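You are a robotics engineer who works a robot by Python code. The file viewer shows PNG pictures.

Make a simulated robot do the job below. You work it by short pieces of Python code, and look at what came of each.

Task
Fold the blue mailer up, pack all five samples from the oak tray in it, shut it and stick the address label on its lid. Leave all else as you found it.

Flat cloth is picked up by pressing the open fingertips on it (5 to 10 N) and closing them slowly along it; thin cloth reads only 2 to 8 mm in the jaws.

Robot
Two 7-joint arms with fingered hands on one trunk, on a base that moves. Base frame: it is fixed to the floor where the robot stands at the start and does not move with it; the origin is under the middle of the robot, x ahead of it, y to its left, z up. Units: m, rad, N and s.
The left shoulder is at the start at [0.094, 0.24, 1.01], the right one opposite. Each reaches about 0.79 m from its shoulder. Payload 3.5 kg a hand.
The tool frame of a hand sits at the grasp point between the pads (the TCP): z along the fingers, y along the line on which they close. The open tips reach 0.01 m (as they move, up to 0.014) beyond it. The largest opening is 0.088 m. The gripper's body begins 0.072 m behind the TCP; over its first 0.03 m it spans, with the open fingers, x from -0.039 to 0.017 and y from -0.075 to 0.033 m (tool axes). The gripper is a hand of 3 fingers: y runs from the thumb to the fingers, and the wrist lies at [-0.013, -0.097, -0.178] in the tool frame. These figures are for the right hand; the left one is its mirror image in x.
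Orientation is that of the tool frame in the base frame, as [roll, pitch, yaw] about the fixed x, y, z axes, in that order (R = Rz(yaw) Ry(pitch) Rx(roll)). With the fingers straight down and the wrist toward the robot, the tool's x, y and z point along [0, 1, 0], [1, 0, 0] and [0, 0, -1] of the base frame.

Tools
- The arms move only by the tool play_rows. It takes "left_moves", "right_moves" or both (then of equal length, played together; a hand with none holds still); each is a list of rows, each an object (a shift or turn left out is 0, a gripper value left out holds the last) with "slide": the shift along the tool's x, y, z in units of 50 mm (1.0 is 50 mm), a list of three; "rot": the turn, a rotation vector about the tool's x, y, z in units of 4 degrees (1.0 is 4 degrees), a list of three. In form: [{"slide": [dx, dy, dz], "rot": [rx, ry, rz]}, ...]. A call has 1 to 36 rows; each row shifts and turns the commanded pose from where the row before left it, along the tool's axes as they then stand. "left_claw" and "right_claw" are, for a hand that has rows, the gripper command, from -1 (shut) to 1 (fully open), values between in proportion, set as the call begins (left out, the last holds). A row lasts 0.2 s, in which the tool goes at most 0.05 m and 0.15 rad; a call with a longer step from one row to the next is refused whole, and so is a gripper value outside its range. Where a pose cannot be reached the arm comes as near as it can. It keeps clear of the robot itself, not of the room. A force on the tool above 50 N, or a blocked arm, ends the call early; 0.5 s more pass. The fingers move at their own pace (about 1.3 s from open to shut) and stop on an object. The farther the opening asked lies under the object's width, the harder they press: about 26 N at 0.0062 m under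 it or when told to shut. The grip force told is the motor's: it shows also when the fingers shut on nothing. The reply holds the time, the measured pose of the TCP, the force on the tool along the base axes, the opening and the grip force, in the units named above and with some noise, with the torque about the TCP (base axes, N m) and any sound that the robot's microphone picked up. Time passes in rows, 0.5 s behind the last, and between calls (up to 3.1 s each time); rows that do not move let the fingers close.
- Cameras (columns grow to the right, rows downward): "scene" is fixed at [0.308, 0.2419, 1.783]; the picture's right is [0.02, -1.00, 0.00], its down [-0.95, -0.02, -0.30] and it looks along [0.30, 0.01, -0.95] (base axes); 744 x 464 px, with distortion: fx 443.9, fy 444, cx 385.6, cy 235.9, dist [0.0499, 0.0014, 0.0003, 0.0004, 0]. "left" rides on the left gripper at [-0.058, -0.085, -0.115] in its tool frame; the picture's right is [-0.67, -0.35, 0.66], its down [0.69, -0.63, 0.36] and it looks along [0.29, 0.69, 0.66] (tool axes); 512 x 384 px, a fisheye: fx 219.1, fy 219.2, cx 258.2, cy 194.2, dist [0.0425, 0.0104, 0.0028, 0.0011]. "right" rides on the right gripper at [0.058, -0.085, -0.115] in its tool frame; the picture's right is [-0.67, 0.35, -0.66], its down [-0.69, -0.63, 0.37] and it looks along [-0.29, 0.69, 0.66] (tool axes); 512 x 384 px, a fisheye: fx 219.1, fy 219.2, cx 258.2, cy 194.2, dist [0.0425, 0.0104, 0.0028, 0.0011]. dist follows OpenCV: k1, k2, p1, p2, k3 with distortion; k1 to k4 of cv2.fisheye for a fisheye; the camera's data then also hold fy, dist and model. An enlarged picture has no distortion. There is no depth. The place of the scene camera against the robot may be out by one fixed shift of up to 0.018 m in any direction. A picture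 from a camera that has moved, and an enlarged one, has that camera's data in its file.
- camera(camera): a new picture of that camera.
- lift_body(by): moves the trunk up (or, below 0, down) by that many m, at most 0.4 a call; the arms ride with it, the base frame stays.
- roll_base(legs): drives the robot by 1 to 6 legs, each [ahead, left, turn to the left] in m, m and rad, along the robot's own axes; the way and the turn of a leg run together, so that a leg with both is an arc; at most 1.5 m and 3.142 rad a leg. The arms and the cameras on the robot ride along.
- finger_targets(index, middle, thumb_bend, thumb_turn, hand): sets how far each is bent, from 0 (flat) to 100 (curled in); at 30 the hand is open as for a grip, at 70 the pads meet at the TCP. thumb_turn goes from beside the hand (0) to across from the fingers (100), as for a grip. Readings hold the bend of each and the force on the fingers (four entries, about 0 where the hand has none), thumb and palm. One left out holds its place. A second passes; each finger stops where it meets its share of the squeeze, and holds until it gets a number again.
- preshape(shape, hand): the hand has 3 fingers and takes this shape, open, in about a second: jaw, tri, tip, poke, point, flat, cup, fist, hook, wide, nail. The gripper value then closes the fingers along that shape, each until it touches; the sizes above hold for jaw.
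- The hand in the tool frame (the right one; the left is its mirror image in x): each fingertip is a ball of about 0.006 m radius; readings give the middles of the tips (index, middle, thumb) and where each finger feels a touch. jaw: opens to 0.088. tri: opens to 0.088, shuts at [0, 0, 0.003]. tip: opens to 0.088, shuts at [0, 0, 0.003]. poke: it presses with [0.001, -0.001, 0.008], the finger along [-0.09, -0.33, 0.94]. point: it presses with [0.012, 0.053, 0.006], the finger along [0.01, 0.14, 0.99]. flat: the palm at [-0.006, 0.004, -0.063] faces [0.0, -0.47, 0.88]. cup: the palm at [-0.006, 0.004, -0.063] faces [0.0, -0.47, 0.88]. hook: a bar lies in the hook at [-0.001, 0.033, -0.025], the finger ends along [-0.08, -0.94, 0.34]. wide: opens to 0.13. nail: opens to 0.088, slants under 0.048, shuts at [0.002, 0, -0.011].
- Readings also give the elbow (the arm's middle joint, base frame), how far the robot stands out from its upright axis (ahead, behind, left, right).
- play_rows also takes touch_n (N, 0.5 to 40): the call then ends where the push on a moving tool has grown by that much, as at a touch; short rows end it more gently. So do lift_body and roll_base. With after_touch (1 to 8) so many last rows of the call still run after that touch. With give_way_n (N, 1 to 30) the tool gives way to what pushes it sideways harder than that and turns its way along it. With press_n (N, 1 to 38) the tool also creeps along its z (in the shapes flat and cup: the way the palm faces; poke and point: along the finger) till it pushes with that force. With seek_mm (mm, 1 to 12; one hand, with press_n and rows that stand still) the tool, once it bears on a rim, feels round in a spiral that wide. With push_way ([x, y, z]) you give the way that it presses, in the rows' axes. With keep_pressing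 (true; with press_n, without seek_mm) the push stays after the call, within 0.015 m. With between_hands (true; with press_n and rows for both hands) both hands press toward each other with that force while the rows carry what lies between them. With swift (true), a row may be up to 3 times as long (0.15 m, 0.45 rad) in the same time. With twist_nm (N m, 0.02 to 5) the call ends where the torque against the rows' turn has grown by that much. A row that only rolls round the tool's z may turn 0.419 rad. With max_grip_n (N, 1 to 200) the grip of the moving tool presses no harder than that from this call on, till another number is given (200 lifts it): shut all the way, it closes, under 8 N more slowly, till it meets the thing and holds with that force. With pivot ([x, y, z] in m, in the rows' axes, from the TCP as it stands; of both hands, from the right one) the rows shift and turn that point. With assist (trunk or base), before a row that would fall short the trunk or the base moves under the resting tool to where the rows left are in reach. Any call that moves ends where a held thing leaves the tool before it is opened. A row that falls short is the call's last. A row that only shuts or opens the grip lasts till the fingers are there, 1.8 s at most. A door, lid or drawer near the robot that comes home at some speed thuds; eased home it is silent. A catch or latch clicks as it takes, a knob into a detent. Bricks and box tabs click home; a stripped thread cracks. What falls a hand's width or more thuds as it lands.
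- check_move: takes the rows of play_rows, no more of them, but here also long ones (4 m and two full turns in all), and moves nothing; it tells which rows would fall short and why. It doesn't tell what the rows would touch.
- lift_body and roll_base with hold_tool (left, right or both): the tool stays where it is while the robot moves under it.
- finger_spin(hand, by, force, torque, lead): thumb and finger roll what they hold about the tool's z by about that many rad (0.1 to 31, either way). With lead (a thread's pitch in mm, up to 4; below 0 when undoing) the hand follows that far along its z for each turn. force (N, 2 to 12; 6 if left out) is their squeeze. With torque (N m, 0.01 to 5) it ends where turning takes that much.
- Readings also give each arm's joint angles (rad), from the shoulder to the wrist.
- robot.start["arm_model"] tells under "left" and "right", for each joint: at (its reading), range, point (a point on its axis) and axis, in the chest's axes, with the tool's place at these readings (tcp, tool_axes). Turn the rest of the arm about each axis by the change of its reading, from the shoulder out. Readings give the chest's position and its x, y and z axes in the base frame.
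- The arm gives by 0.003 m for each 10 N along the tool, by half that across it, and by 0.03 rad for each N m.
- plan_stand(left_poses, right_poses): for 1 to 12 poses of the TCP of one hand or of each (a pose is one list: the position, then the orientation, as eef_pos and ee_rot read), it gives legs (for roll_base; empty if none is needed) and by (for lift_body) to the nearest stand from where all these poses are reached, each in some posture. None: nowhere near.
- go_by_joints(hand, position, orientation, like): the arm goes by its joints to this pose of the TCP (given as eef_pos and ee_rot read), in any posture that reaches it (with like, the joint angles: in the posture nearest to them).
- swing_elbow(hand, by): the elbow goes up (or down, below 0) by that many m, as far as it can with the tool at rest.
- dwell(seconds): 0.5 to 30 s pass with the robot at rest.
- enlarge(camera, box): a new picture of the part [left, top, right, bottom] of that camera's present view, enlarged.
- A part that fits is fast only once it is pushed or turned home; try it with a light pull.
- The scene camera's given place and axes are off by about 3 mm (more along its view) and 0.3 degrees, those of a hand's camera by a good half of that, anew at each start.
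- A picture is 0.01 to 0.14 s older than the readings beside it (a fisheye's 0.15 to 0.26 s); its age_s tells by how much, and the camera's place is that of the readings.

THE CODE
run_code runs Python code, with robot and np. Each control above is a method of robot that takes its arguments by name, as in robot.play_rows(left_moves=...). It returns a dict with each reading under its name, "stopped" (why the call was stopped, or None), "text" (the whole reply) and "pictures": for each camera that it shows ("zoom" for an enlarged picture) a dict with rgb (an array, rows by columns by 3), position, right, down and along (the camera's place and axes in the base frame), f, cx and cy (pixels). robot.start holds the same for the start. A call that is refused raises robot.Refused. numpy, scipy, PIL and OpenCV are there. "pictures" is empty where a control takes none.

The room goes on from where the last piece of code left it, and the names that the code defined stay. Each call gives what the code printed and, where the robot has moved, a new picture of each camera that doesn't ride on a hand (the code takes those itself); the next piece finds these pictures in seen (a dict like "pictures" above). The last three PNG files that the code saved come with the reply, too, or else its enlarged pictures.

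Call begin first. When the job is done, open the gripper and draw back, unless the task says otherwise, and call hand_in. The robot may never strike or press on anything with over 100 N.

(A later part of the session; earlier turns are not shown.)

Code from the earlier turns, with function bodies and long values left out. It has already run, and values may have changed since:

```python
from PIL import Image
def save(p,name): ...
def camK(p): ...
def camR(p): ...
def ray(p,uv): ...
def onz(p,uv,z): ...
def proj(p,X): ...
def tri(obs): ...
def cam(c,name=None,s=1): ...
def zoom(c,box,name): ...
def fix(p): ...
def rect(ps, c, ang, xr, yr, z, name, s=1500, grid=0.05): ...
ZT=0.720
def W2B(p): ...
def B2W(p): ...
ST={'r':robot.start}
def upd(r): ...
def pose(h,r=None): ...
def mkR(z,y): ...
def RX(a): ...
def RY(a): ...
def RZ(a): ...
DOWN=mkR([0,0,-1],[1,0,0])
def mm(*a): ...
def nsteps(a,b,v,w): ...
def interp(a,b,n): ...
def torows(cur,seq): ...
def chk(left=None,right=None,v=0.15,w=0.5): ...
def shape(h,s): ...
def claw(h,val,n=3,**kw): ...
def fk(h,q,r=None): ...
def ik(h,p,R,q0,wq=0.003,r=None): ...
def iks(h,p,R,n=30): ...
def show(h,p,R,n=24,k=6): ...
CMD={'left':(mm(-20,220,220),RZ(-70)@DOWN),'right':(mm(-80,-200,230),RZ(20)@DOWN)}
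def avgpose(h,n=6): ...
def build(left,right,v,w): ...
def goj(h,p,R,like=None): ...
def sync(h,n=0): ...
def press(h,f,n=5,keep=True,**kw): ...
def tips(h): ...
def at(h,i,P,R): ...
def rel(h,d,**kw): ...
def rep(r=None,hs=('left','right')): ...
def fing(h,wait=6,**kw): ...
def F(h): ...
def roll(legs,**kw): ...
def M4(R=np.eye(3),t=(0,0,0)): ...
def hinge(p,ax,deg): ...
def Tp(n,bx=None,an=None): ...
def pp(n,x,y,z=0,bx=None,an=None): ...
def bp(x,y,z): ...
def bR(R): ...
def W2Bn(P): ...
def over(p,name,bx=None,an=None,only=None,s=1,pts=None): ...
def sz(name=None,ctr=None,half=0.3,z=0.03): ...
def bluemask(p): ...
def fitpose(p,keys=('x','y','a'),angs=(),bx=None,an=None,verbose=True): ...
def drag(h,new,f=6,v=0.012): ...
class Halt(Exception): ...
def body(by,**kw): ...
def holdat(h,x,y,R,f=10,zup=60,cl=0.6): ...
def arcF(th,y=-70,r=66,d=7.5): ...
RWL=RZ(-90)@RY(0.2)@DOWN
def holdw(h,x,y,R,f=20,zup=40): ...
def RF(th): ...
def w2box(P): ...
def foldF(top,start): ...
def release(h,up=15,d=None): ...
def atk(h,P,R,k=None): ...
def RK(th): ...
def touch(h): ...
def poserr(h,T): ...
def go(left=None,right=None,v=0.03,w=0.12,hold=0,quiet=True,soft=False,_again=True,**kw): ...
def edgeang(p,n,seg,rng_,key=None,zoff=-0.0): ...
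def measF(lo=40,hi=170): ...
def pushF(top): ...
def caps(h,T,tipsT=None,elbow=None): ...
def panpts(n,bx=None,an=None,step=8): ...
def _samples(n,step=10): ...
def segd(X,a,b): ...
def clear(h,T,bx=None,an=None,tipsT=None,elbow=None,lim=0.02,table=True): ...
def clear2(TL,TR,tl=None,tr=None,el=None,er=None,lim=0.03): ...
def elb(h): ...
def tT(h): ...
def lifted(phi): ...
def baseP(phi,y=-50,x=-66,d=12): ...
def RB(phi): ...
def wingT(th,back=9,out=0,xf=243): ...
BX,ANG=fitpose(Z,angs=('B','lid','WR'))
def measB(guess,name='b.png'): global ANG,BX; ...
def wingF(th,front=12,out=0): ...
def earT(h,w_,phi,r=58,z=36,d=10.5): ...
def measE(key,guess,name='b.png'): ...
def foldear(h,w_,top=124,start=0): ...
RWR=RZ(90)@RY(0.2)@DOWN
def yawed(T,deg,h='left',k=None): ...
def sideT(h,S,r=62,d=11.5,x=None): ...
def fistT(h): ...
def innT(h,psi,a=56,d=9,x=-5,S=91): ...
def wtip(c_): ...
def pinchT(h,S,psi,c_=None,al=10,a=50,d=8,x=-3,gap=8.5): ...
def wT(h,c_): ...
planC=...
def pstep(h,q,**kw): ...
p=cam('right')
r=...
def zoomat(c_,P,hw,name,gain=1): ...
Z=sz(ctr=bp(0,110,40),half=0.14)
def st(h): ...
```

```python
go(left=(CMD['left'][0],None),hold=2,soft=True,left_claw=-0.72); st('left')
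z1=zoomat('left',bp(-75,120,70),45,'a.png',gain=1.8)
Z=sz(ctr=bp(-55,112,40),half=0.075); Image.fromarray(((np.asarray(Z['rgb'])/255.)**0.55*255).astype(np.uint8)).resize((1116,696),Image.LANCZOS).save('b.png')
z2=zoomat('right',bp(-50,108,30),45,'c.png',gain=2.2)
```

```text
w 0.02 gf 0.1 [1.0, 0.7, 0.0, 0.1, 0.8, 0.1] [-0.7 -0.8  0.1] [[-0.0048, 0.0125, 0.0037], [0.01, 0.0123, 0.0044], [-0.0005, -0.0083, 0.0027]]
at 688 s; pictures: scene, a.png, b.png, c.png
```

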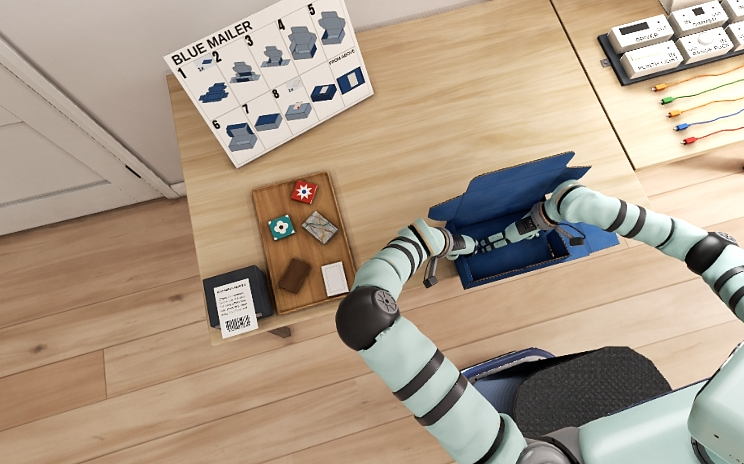

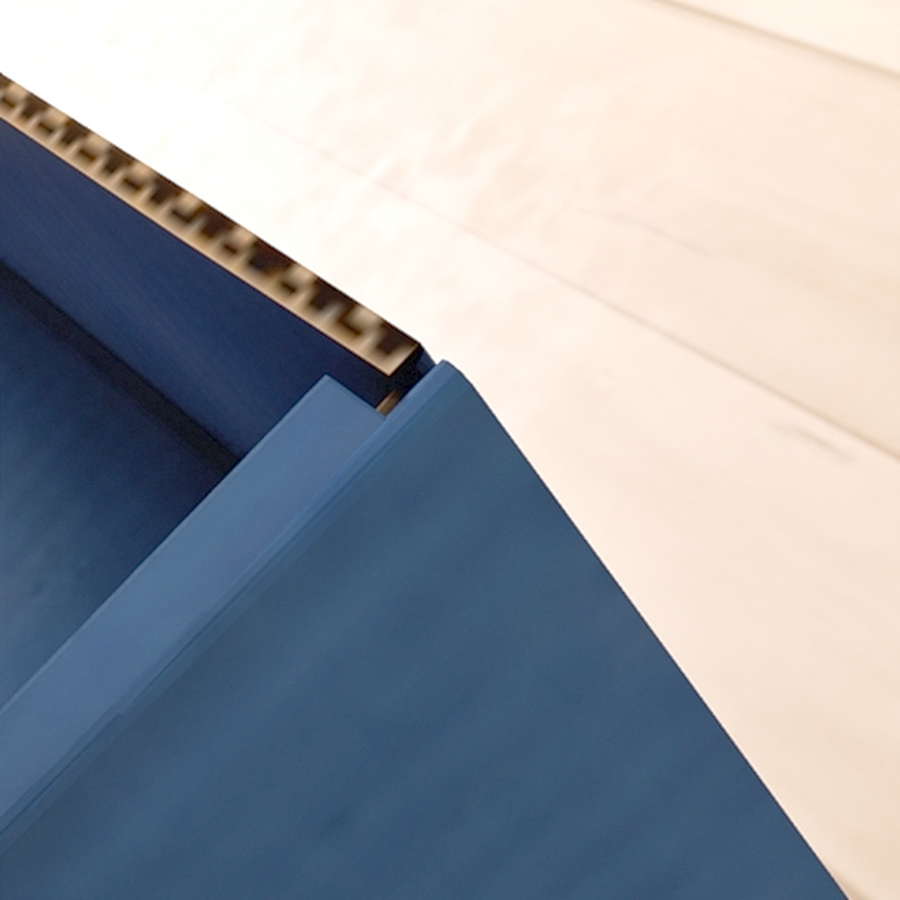

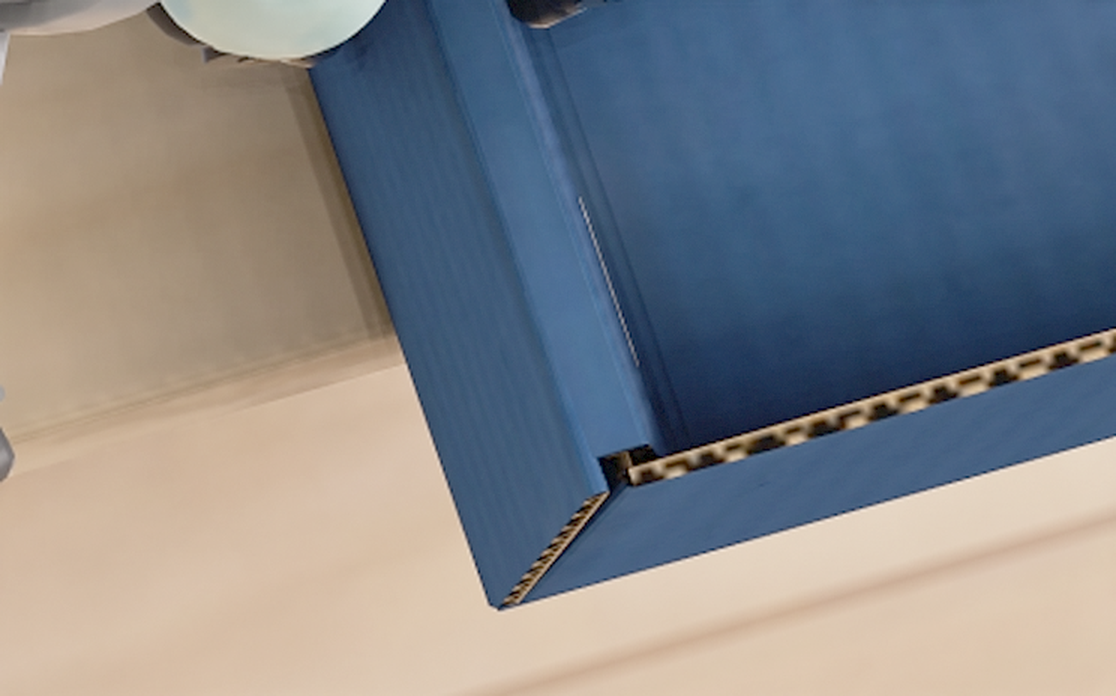

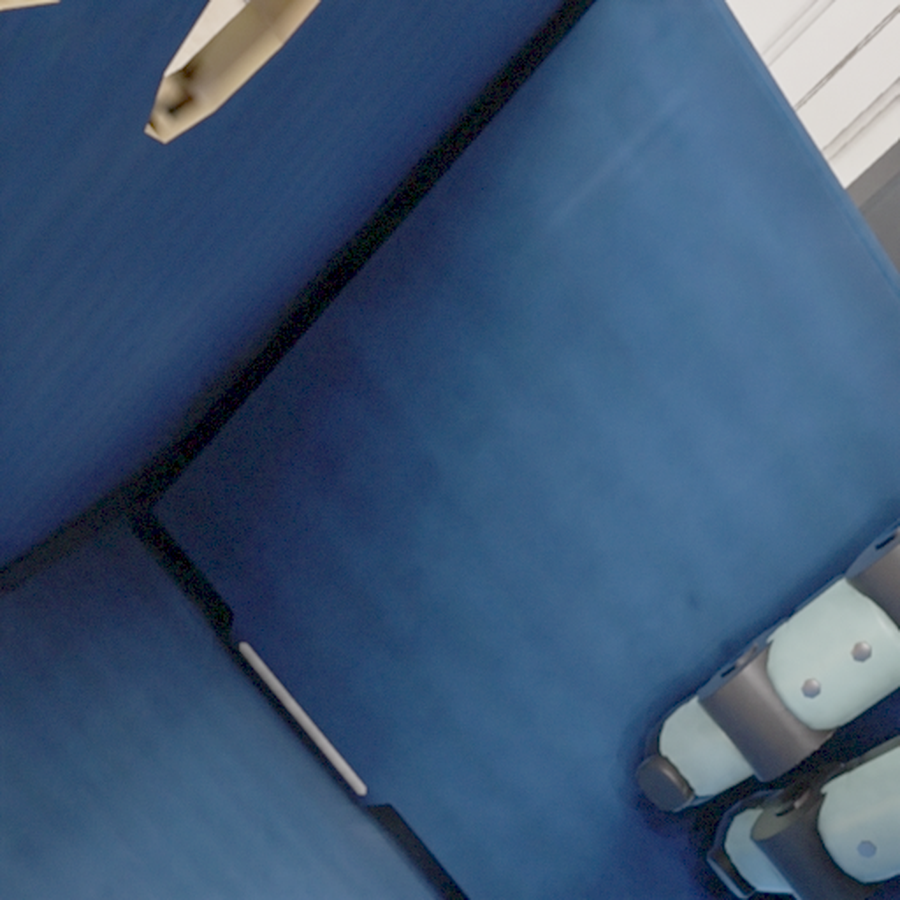

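```python
def uvs(z,uv,W=900): return (np.array(uv,float)+0.5)*z['rgb'].shape[1]/W-0.5
def T3(obs):
    X,e=tri(obs); return np.round(w2box(B2W(X)),1),np.round(np.array(e)*1000,1)
S_=lambda uv:(Z,uvs(Z,uv,1116))
print('rod front',T3([S_((638,366)),(z2,uvs(z2,(243,647)))]))
print('rod back',T3([S_((581,198)),(z2,uvs(z2,(362,792)))]))
print('rim inner front',T3([S_((647,443)),(z1,uvs(z1,(329,376)))]))
print('rim outer front',T3([S_((598,459)),(z1,uvs(z1,(386,416)))]))
print('S top front inner',T3([S_((607,490)),(z1,uvs(z1,(443,361)))]))
print('F top inner corner',T3([S_((628,470)),(z1,uvs(z1,(391,374)))]))
for z_ in (2.5,4,8,12): print(z_,w2box(np.array([B2W(x) for x in onz(z2,[uvs(z2,(243,647)),uvs(z2,(362,792))],ZT+z_/1000)])))
```

```text
rod front (array([-54. ,  95. ,   6.6]), array([0.2, 0.2]))
rod back (array([-30.7,  94.8,   6.6]), array([0.4, 0.4]))
rim inner front (array([-75.7, 115.4,  77.8]), array([1.2, 1.2]))
rim outer front (array([-75.8, 121.8,  77.8]), array([1.1, 1.1]))
S top front inner (array([-79.8, 122.1,  78. ]), array([1.1, 1.1]))
F top inner corner (array([-78. , 118.6,  77.1]), array([1.1, 1.1]))
2.5 [[-54.0309 103.1806   2.5   ]
 [-30.0871 102.9046   2.5   ]]
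4 [[-54.0652 100.1854   4.    ]
 [-30.4595  99.9133   4.    ]]
8 [[-54.1565  92.198    8.    ]
 [-31.4527  91.9363   8.    ]]
12 [[-54.2478  84.2106  12.    ]
 [-32.4458  83.9592  12.    ]]
at 688 s; pictures: none, as the robot has not moved
```

```python
print(w2box(CMD['left'][0]),w2box(pose('left')[0]))
def wallT(h,y,z,al,x=-3):
    s=1 if h=='left' else -1; return (bp(x,s*y,z),bR(RZ(-s*90)@RY(-al)@DOWN))
go(left=wallT('left',111.5,41,3),hold=2,soft=True,left_claw=-0.5,v=0.003); st('left')
go(left=wallT('left',111,30,-1),hold=1,soft=True,v=0.003,w=0.03); st('left')
go(left=wallT('left',112,30,-1),hold=4,soft=True,v=0.003,left_claw=-0.9); st('left')
for al,y,z in ((2,113,31.5),(5,114.5,33),(8,116,34)):
    if ST['r']['left_grip_width']<0.012: break
    go(left=wallT('left',y,z,al),hold=3,soft=True,v=0.001,w=0.02); st('left')
zoomat('right',bp(-10,112,20),70,'a.png',gain=1.8)
```

```text
[ -3.     118.7017  41.9778] [ -4.0378 117.3534  42.    ]
w 0.0332 gf 0.0 [1.0, 0.2, 0.0, 0.0, 0.0, 0.1] [ 0.1 -1.1  0. ] [[-0.005, 0.0187, 0.0056], -, -]
w 0.0335 gf 0.1 [0.5, 0.2, 0.0, 0.1, 0.0, 0.0] [-0.6 -0.5  0.1] [[-0.0058, 0.0177, 0.0045], -, -]
w 0.0152 gf 25.3 [7.8, 3.7, 0.0, 0.1, 19.5, 0.1] [1.2 7.7 0.2] [[-0.0055, 0.0059, 0.0018], [0.0087, 0.0058, 0.0019], [-0.0007, -0.0068, 0.0015]]
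w 0.0089 gf 13.4 [4.0, 2.1, 0.0, 0.0, 13.1, 0.1] [1.1 7.4 0.9] [[-0.0045, 0.0039, 0.0019], [0.0095, 0.0042, 0.0028], [-0.0007, -0.0059, 0.0017]]
at 695 s; pictures: scene, a.png
```

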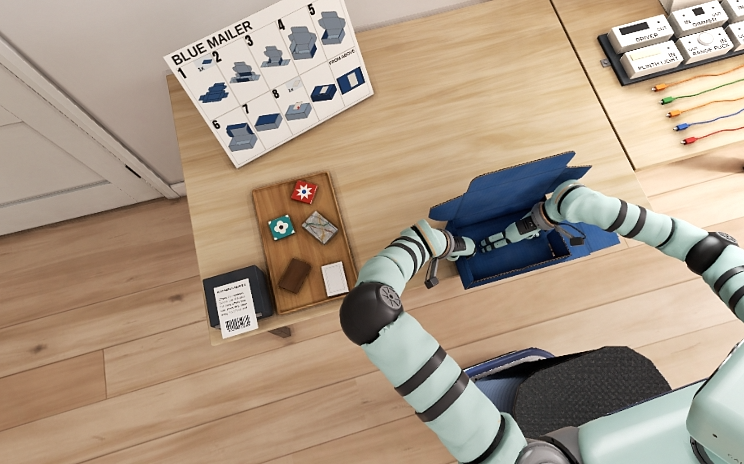

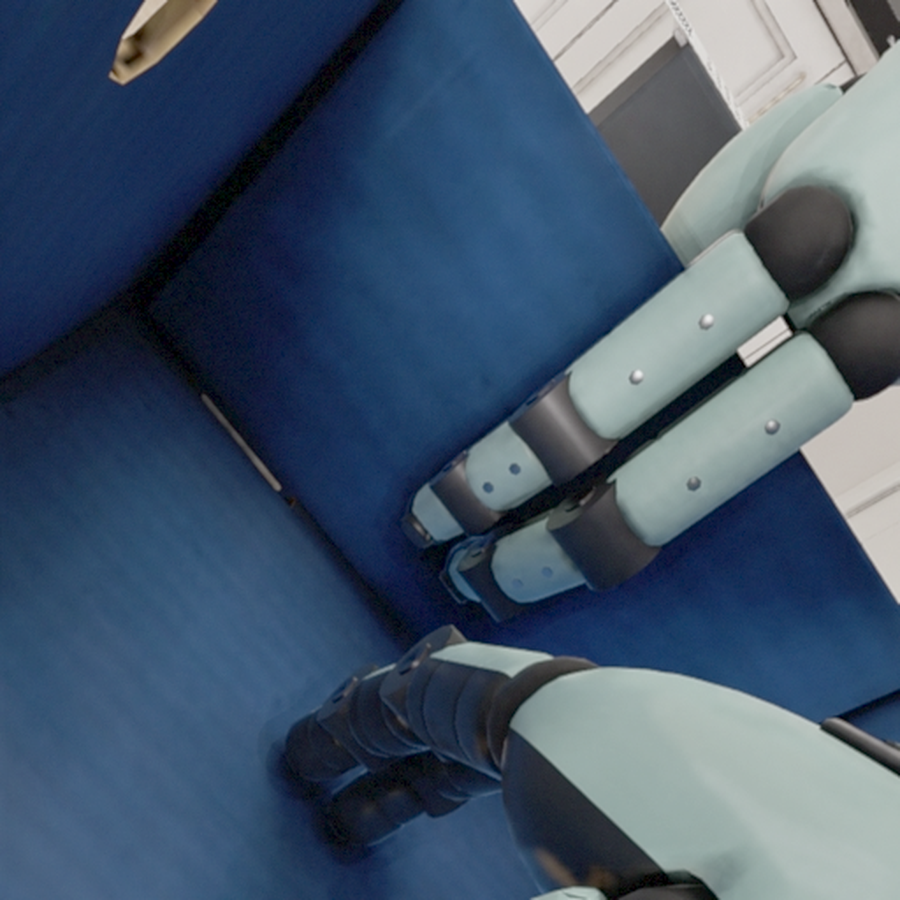

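```python
def other(r=None): 
    r=r or ST['r']; print([l for l in r['text'].split('\n') if not l.startswith(('left','right','t:','trunk','robot x','stands','chest'))],[k for k in r if not k.startswith(('left','right'))])
other()
go(left=wallT('left',117.5,31,2),hold=3,soft=True,v=0.0015,w=0.02); st('left'); other()
go(left=wallT('left',118,31,2),hold=4,soft=True,v=0.0015,left_claw=-1); st('left'); other()
go(left=wallT('left',118,31,2),hold=4,soft=True,v=0.0015,left_claw=-0.4); st('left'); other()
go(left=wallT('left',120,130,5),v=0.012,soft=True); st('left')
zoomat('right',bp(-10,112,20),70,'a.png',gain=1.8)
Z=sz(ctr=bp(0,110,40),half=0.14); Image.fromarray(((np.asarray(Z['rgb'])/255.)**0.6*255).astype(np.uint8)).save('b.png')
cam('left','c.png',2)
```

```text
[] ['stopped', 'text', 't', 'trunk travel left (down, up)', 'robot x, y, heading', 'stands out', 'chest position', 'chest axes', 'pictures']
   SOUND ['heard: click, click, click, click']
w 0.0089 gf 10.2 [2.1, 2.5, 0.1, 0.0, 5.7, 0.0] [-0.5  1.6  0.1] [[-0.0051, 0.0048, 0.0025], [0.0089, 0.005, 0.0042], [0.0004, -0.0039, 0.0024]]
['heard: click, click, click, click'] ['stopped', 'text', 't', 'trunk travel left (down, up)', 'robot x, y, heading', 'stands out', 'chest position', 'chest axes', 'heard', 'pictures']
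w 0.006 gf 26.2 [12.9, 8.2, 0.1, 0.0, 23.2, 0.1] [-1.9  1.6 -0.3] [[-0.0038, 0.0054, 0.0025], [0.0086, 0.0056, 0.0039], [-0.0001, -0.0044, 0.0006]]
[] ['stopped', 'text', 't', 'trunk travel left (down, up)', 'robot x, y, heading', 'stands out', 'chest position', 'chest axes', 'pictures']
w 0.0382 gf 0.1 [0.0, 0.0, 0.0, 0.0, 0.0, 0.1] [ 0.1 -0.   0.4] 
[] ['stopped', 'text', 't', 'trunk travel left (down, up)', 'robot x, y, heading', 'stands out', 'chest position', 'chest axes', 'pictures']
w 0.0382 gf 0.0 [0.1, 0.0, 0.0, 0.0, 0.0, 0.0] [-0.1  0.5 -0.1]
at 703 s; pictures: scene, a.png, b.png, c.png
```

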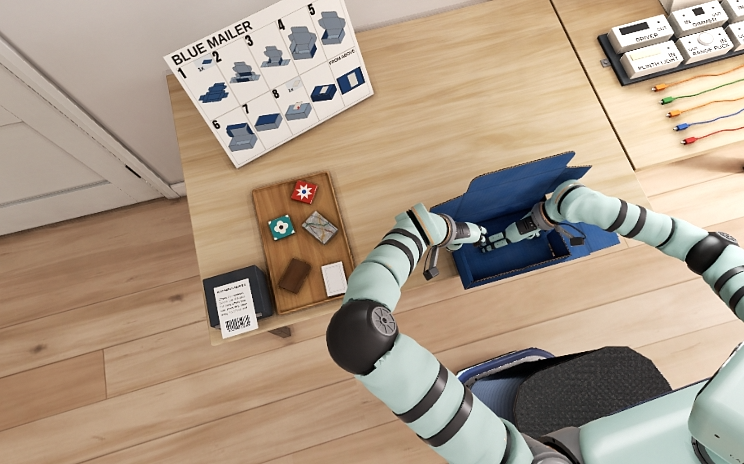

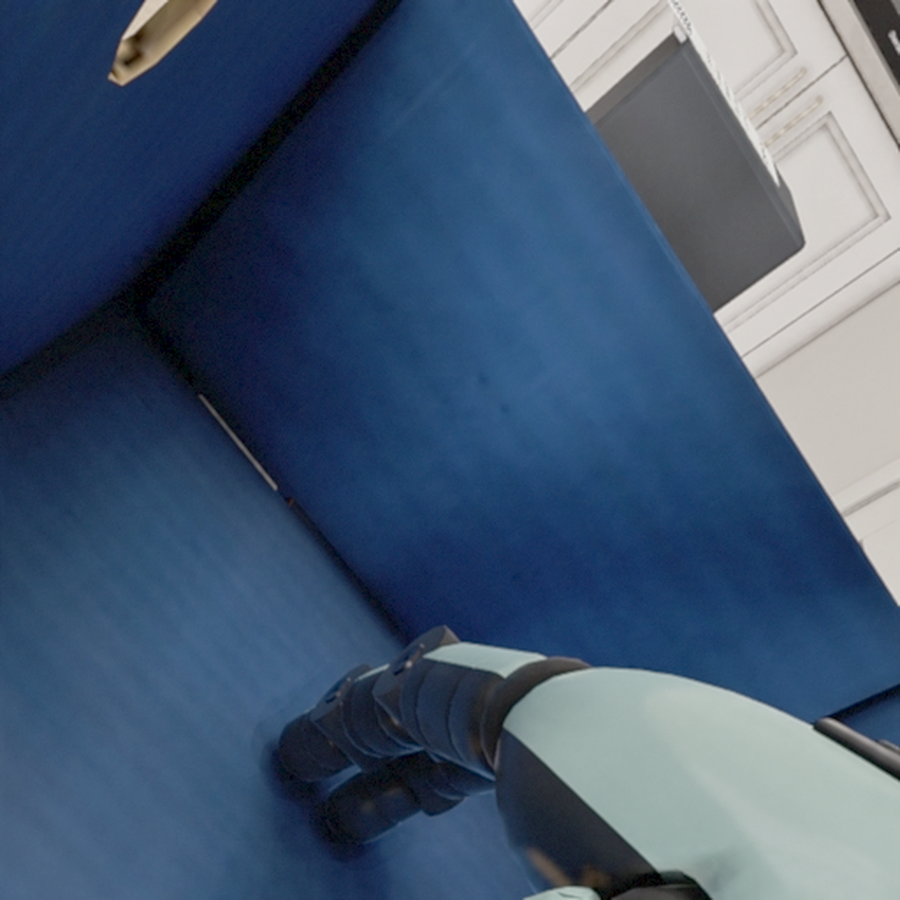

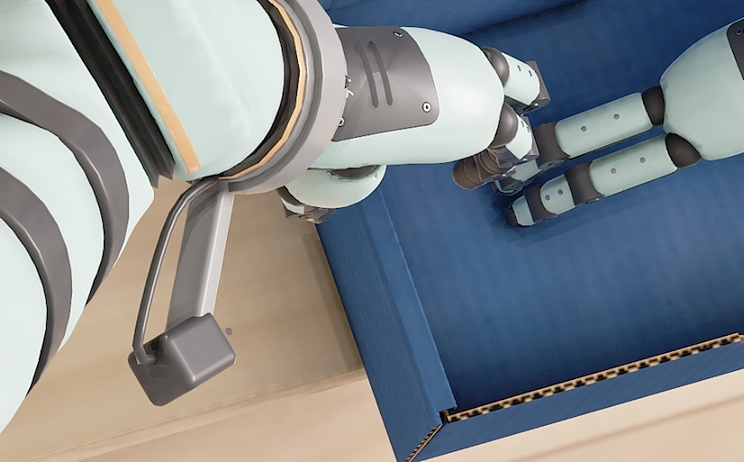

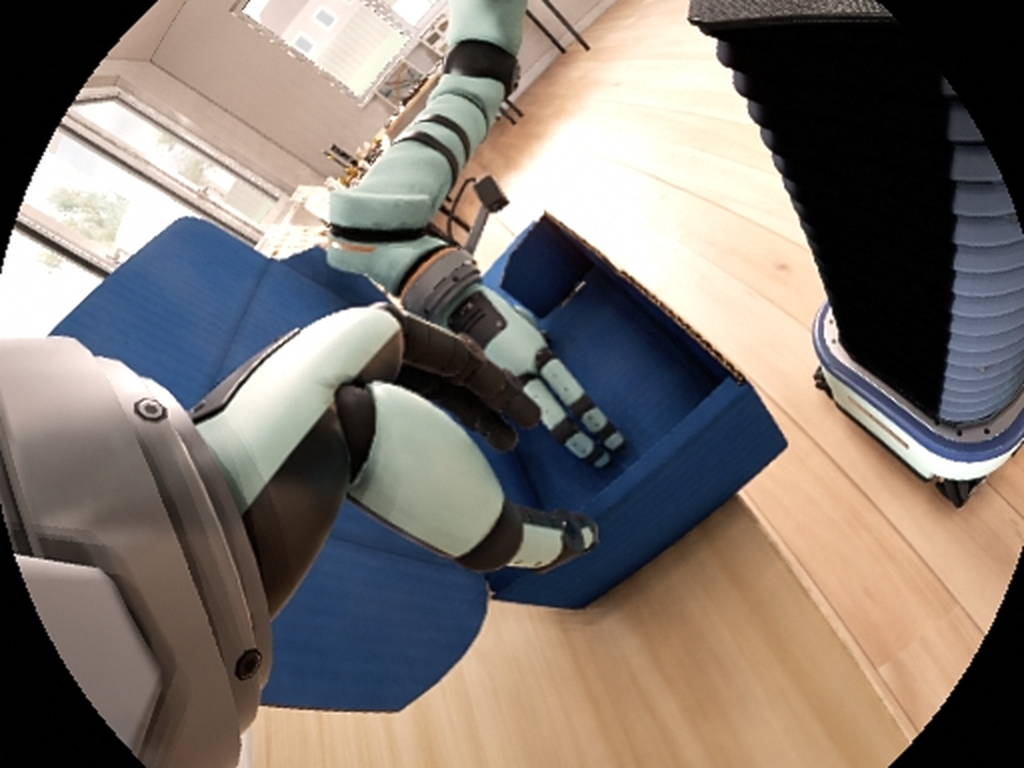

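```python
ANG.update(SL=90,ML=90,IL=90,FeL=90,BeL=90,F=90)
go(left=(bp(0,230,130),bR(RWL)),left_claw=1)
release('right',20)
go(right=[(bp(0,-22,110),bR(RWR)),(bp(0,-230,125),None)],v=0.025)
go(right=(bp(0,-290,130),bR(RZ(80)@RY(-20)@DOWN)))
shape('right','fist'); fing('right',thumb_bend=30,thumb_turn=0)
Z=sz(ctr=bp(20,0,100),half=0.42); BX,ANG=fitpose(Z,angs=('B','WR')); over(Z,'b.png',s=1.6)
go(left=(bp(3,20,120),bR(RWL)))
holdw('left',3,20,RWL,zup=40)
cam('right','a.png',2)
```

```text
right [100.0, 100.0, 29.0, 2.0] [[0.0049, -0.0041, -0.0478], [-0.0079, -0.006, -0.0483], [0.0905, -0.0245, -0.0673]]
{'x': -142.7, 'y': -1.2, 'a': -2.8} {'F': 90.0, 'B': 90.0, 'lid': 0.0, 'WR': 3.6, 'FeR': 94.5, 'BeR': 93.5, 'FeL': 90.0, 'BeL': 90.0, 'SL': 90.0, 'ML': 90.0, 'IL': 90.0}
t 721.3 
 l p=[-137.5   19.9   -5.1] z=[ 0.   -0.02 -1.  ] y=[-0.05 -1.    0.02] F=[-0.4  4.4 20.7] w=0.1297 gf=0.0 ff=[0.2, 13.0, 0.0, 0.0, 7.6, 0.0]
  left_touch: [-, [0.0081, 0.076, -0.0065], [0.0001, -0.0705, -0.0086]]
at 721 s; pictures: scene, b.png, a.png
```

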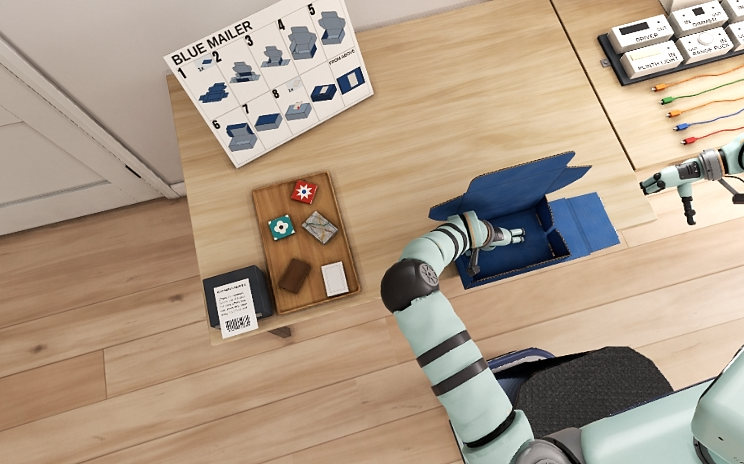

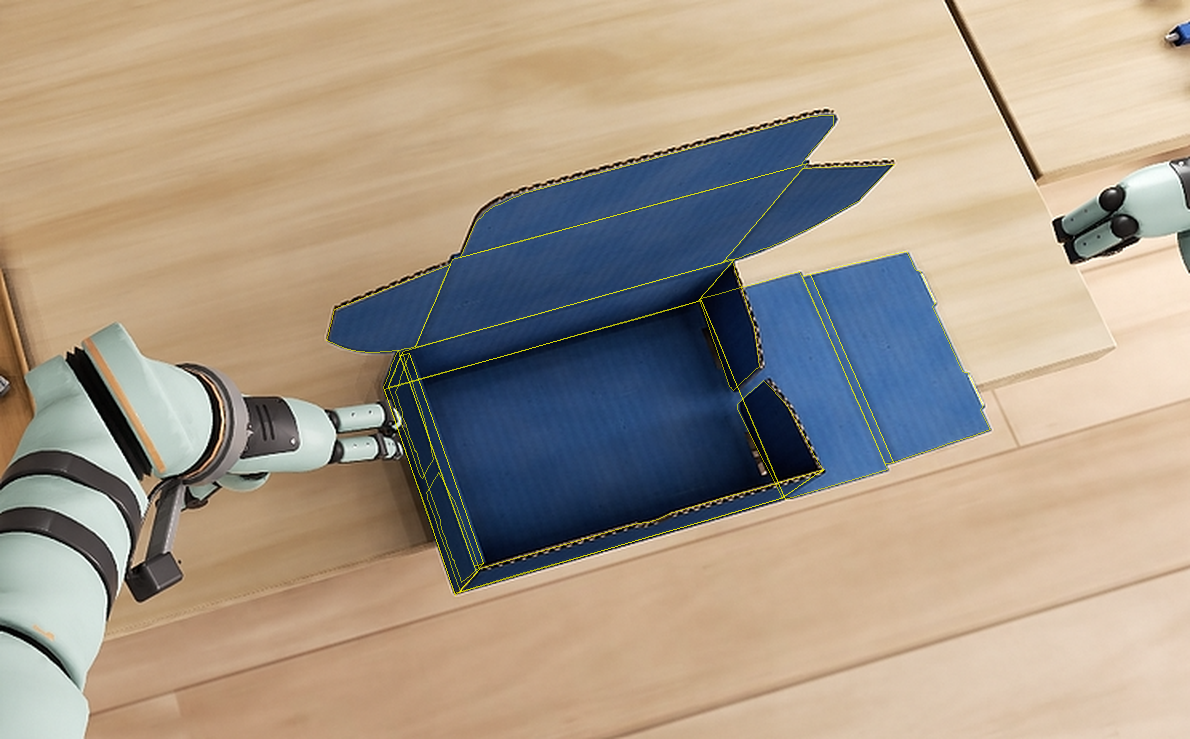

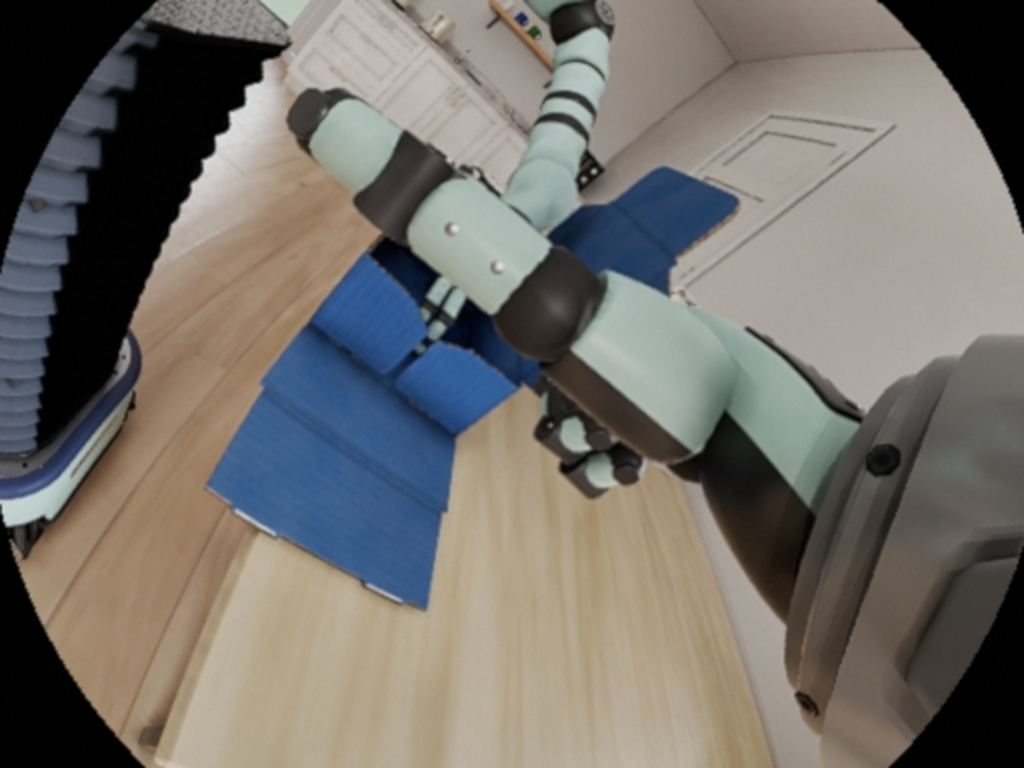

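```python
BX.update(x=-0.1425,y=-0.001,a=-2.9)
Rw=bR(RZ(65)@RY(-25)@DOWN)
go(right=atk('right',bp(45,-166,168),Rw),v=0.02)
for x in (64,72,80):
    go(right=atk('right',bp(x,-166,168),Rw),v=0.004,hold=1); st('right')
go(right=[atk('right',bp(40,-175,168),Rw),atk('right',bp(-20,-260,140),Rw)],v=0.012)
Z=sz(ctr=bp(20,0,100),half=0.42); _,a=fitpose(Z,keys=(),angs=('lid','WR')); ANG.update(lid=a['lid'],WR=a['WR'])
appS=[atk('right',bp(-115,-250,70),bR(RZ(50)@RY(-35)@DOWN)),atk('right',bp(-115,-184,10),bR(RZ(30)@RY(-60)@DOWN)),sideT('right',-14,x=-110),sideT('right',-12)]
chk(right=appS+[sideT('right',S) for S in range(0,91,15)]+[innT('right',p_)[0] for p_ in (0,50,120)])
```

```text
w 0.0753 gf 0.2 [0.0, 0.2, 0.1, 0.1, 0.0, 0.1] [-0.4  0.1  0.1] 
w 0.0753 gf 0.2 [0.0, 0.8, 0.1, 0.0, 0.0, 0.1] [-0.8 -0.8  0.1] [-, [-0.0145, 0.0211, -0.0251], -]
w 0.0753 gf 0.1 [0.0, 0.4, 0.1, 0.0, 0.1, 0.1] [-0.5  0.6  0. ] [-, [-0.0151, 0.0204, -0.0247], -]
{'x': -142.5, 'y': -1.0, 'a': -2.9} {'F': 90.0, 'B': 90.0, 'lid': -6.7, 'WR': -1.9, 'FeR': 94.5, 'BeR': 93.5, 'FeL': 90.0, 'BeL': 90.0, 'SL': 90.0, 'ML': 90.0, 'IL': 90.0}
every row is in reach
right fingertips at the last pose, as now bent (base frame): [[0.626, -0.128, 0.805], [0.639, -0.127, 0.805], [0.548, -0.168, 0.825]]
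at 731 s; pictures: scene, 700_zoom.png
```

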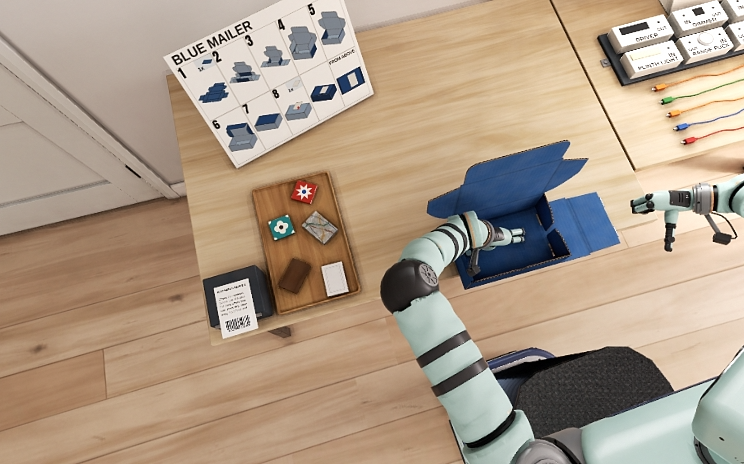

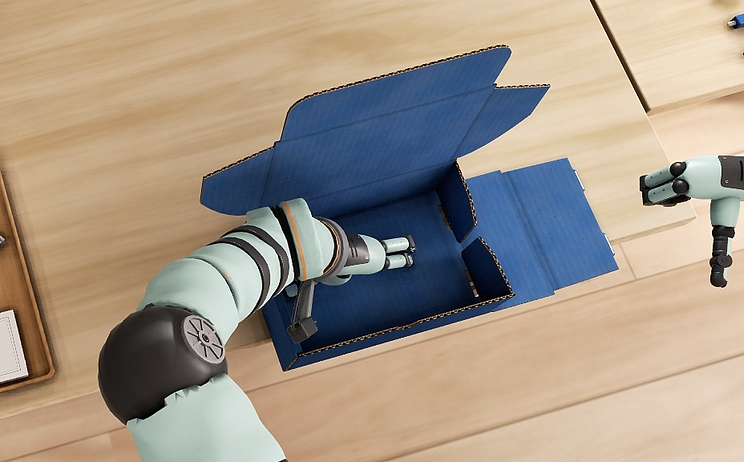

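```python
go(right=appS[:3],v=0.02); go(right=appS[3],v=0.005,touch_n=3); rep(hs=('right',))
for S in (0,12,25,40,55,70,80,88):
    r=go(right=sideT('right',S),v=0.007,w=0.06,hold=1); print(S,r['right_finger forces'],np.round(F('right'),1))
    if np.linalg.norm(F('right'))>7: raise Halt('force')
ANG['SR']=S; Z=sz(ctr=bp(0,-100,60),half=0.25); over(Z,'c.png',s=1.4)
go(right=[sideT('right',S,x=-5) for S in (75,62,52)],v=0.008,w=0.08)
go(right=[sideT('right',52,x=-5,d=25),innT('right',0,S=50,d=20)[0]],v=0.012)
for S,psi in ((62,0),(76,2),(90,5),(91,20),(91,40),(91,60),(91,80),(91,95),(91,108),(91,118)):
    r=go(right=innT('right',psi,S=S)[0],v=0.008,w=0.06,hold=1); print(S,psi,r['right_finger forces'],np.round(F('right'),1))
    if np.linalg.norm(F('right'))>7: raise Halt('force')
ANG.update(SR=91,MR=psi/2,IR=psi/2); Z=sz(ctr=bp(0,-100,60),half=0.25); over(Z,'b.png',s=1.4)
p=cam('left'); over(p,'a.png',s=2,only=['SR','MR','IR'])
```

```text
t 736.5 
 r p=[-198.  -160.9  -48.2] z=[ 0.85  0.43 -0.31] y=[0.27 0.14 0.95] F=[ 0.  -1.4  0.5] w=0.0753 gf=0.1 ff=[0.0, 0.0, 0.0, 0.1, 0.1, 0.0]
0 [0.0, 0.9, 0.0, 0.0, 0.0, 0.0] [-0.2  0.3 -0.6]
12 [0.0, 2.0, 0.1, 0.0, 0.0, 0.1] [-1.4  0.1 -1. ]
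25 [0.0, 2.3, 0.0, 0.1, 0.1, 0.1] [-2.1  0.2 -1.4]
40 [2.6, 0.0, 0.0, 0.0, 0.0, 0.0] [-2.  -0.2 -1.8]
55 [1.4, 0.0, 0.0, 0.1, 0.0, 0.0] [ 1.  -1.3 -0.5]
70 [1.5, 0.0, 0.0, 0.0, 0.1, 0.1] [-0.  -2.1 -0.4]
80 [0.7, 1.1, 0.0, 0.0, 0.0, 0.0] [ 0.2 -2.2 -1. ]
88 [0.3, 1.3, 0.0, 0.0, 0.0, 0.1] [-0.8 -1.7 -0.5]
62 0 [0.0, 0.2, 0.0, 0.1, 0.0, 0.0] [0.4 0.2 0. ]
76 2 [0.0, 0.4, 0.1, 0.0, 0.0, 0.0] [ 0.2 -0.8  0.4]
90 5 [0.1, 0.8, 0.0, 0.0, 0.0, 0.0] [-0.1 -0.8  0.1]
91 20 [0.0, 1.0, 0.1, 0.0, 0.0, 0.0] [ 0.3 -0.3 -0.2]
91 40 [0.0, 2.0, 0.0, 0.0, 0.0, 0.0] [ 0.2 -1.1 -0.2]
91 60 [0.0, 1.7, 0.0, 0.0, 0.0, 0.1] [-0.1 -2.3  1.1]
91 80 [0.1, 1.7, 0.0, 0.0, 0.0, 0.0] [-1.1 -0.3  1. ]
91 95 [0.0, 1.9, 0.0, 0.1, 0.0, 0.0] [-0.7  0.1  1.7]
91 108 [0.0, 1.7, 0.1, 0.0, 0.1, 0.0] [1.  0.7 1.7]
91 118 [0.1, 12.3, 0.1, 0.0, 0.0, 0.0] [ 2.3  0.1 13.3]
Traceback (most recent call last):
  File "code91", line 11, in <module>
    if np.linalg.norm(F('right'))>7: raise Halt('force')
                                     ^^^^^^^^^^^^^^^^^^^
Halt: force
at 762 s; pictures: scene, c.png
```

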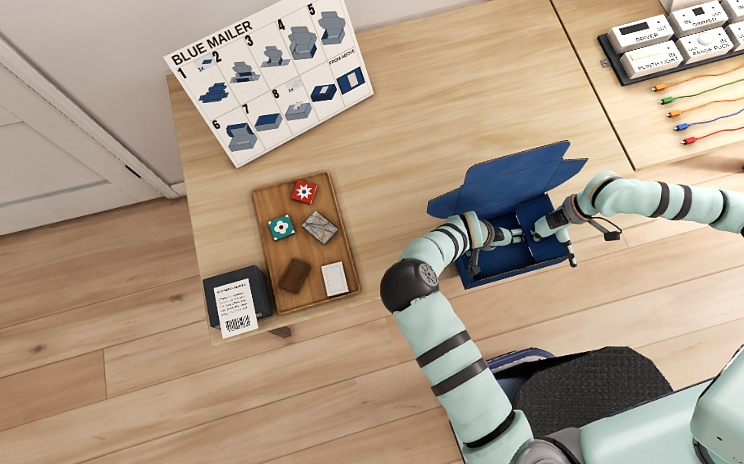

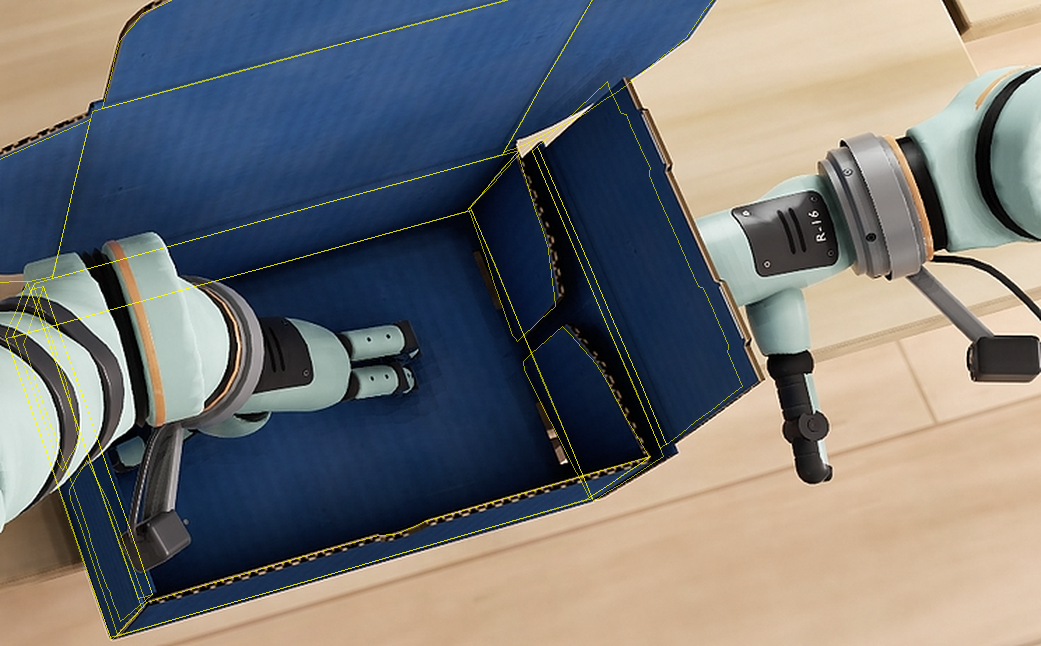

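```python
st('right'); p_,R_=pose('right'); tp=eval(touch('right').replace('-,','None,').replace(', -]',',None]'))[1]; print(w2box(p_+R_@np.array(tp)))
ANG.update(SR=91,MR=59,IR=59); Z=sz(ctr=bp(0,-90,60),half=0.16); Image.fromarray(((np.asarray(Z['rgb'])/255.)**0.6*255).astype(np.uint8)).resize((1116,696),Image.LANCZOS).save('b.png')
p=cam('left'); over(p,'a.png',s=2,only=['SR','MR','IR'])
zoomat('left',bp(0,-90,50),75,'c.png',gain=2)
```

```text
w 0.0753 gf 5.9 [0.1, 12.3, 0.1, 0.0, 0.0, 0.0] [ 2.3  0.1 13.3] [-, [-0.0088, 0.0151, -0.0211], -]
[ -4.2998 -63.0623  62.3521]
at 762 s; pictures: b.png, a.png, c.png
```

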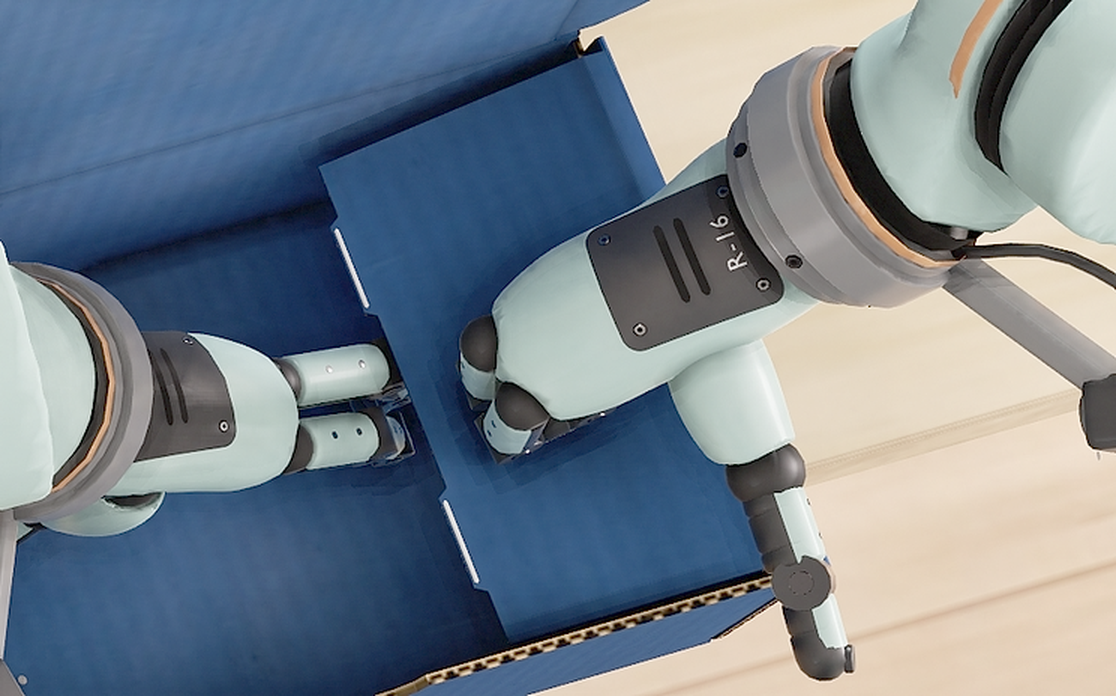

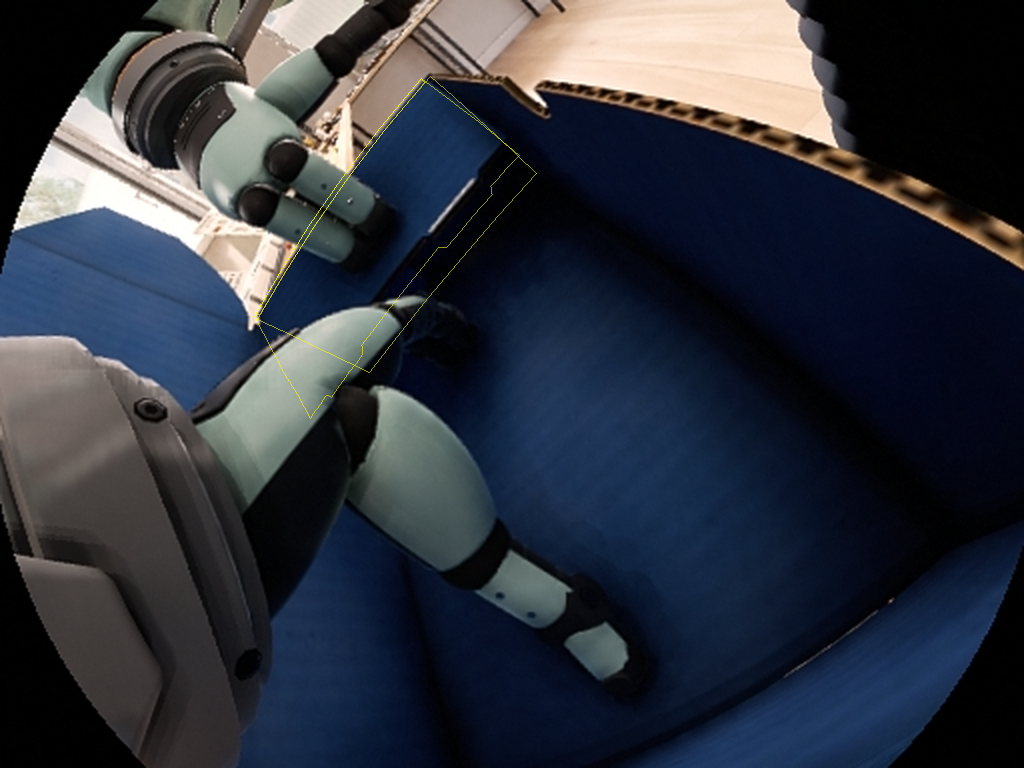

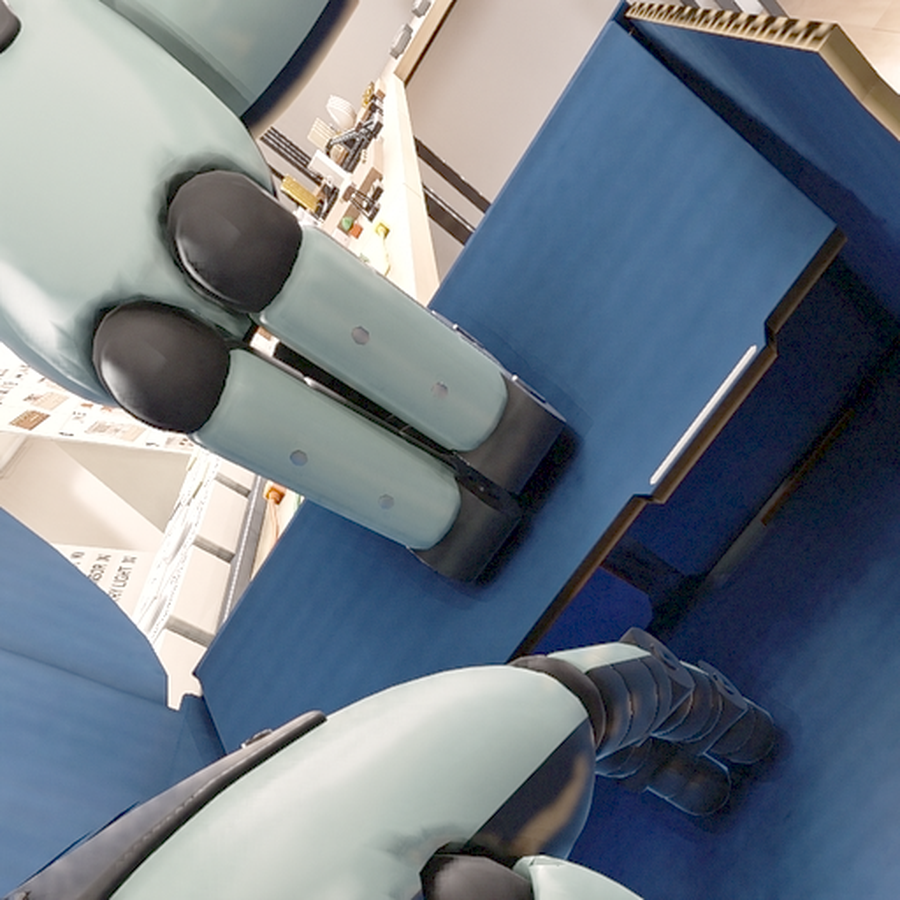

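```python
st('left'); print(w2box(tips('left')))
for S,psi in ((91,105),(88,90),(78,80),(68,72),(60,62),(55,50)):
    r=go(right=innT('right',psi,S=S)[0],v=0.008,w=0.06,hold=1); print(S,psi,r['right_finger forces'][:2])
    if S==91: st('left')
    if max(r['right_finger forces'])<0.15 and S<80: break
go(right=(CMD['right'][0]+mm(0,-40,35),None),v=0.015)
ANG.update(SR=68,MR=33,IR=33);Z=sz(ctr=bp(0,-100,60),half=0.25); over(Z,'b.png',s=1.4)
p=cam('left'); over(p,'a.png',s=2,only=['SR','MR','IR'])
```

```text
w 0.1297 gf 0.1 [0.1, 30.3, 0.0, 0.0, 5.1, 0.0] [ 0.9  0.1 19. ] [-, [0.0083, 0.0753, -0.0063], [-0.0023, -0.0715, -0.0084]]
[[ -1.7926 -50.3523   9.2697]
 [ 12.615  -51.5374   8.4785]
 [  1.2129  90.3415   7.2736]]
91 105 [0.1, 1.0]
w 0.1301 gf 0.1 [0.0, 14.8, 0.0, 0.0, 4.8, 0.0] [ 0.   0.1 19.9] [-, [0.0079, 0.0746, -0.0056], [-0.0018, -0.0716, -0.0094]]
88 90 [0.0, 1.0]
78 80 [0.1, 0.6]
68 72 [0.0, 0.0]
at 767 s; pictures: scene, b.png, a.png
```

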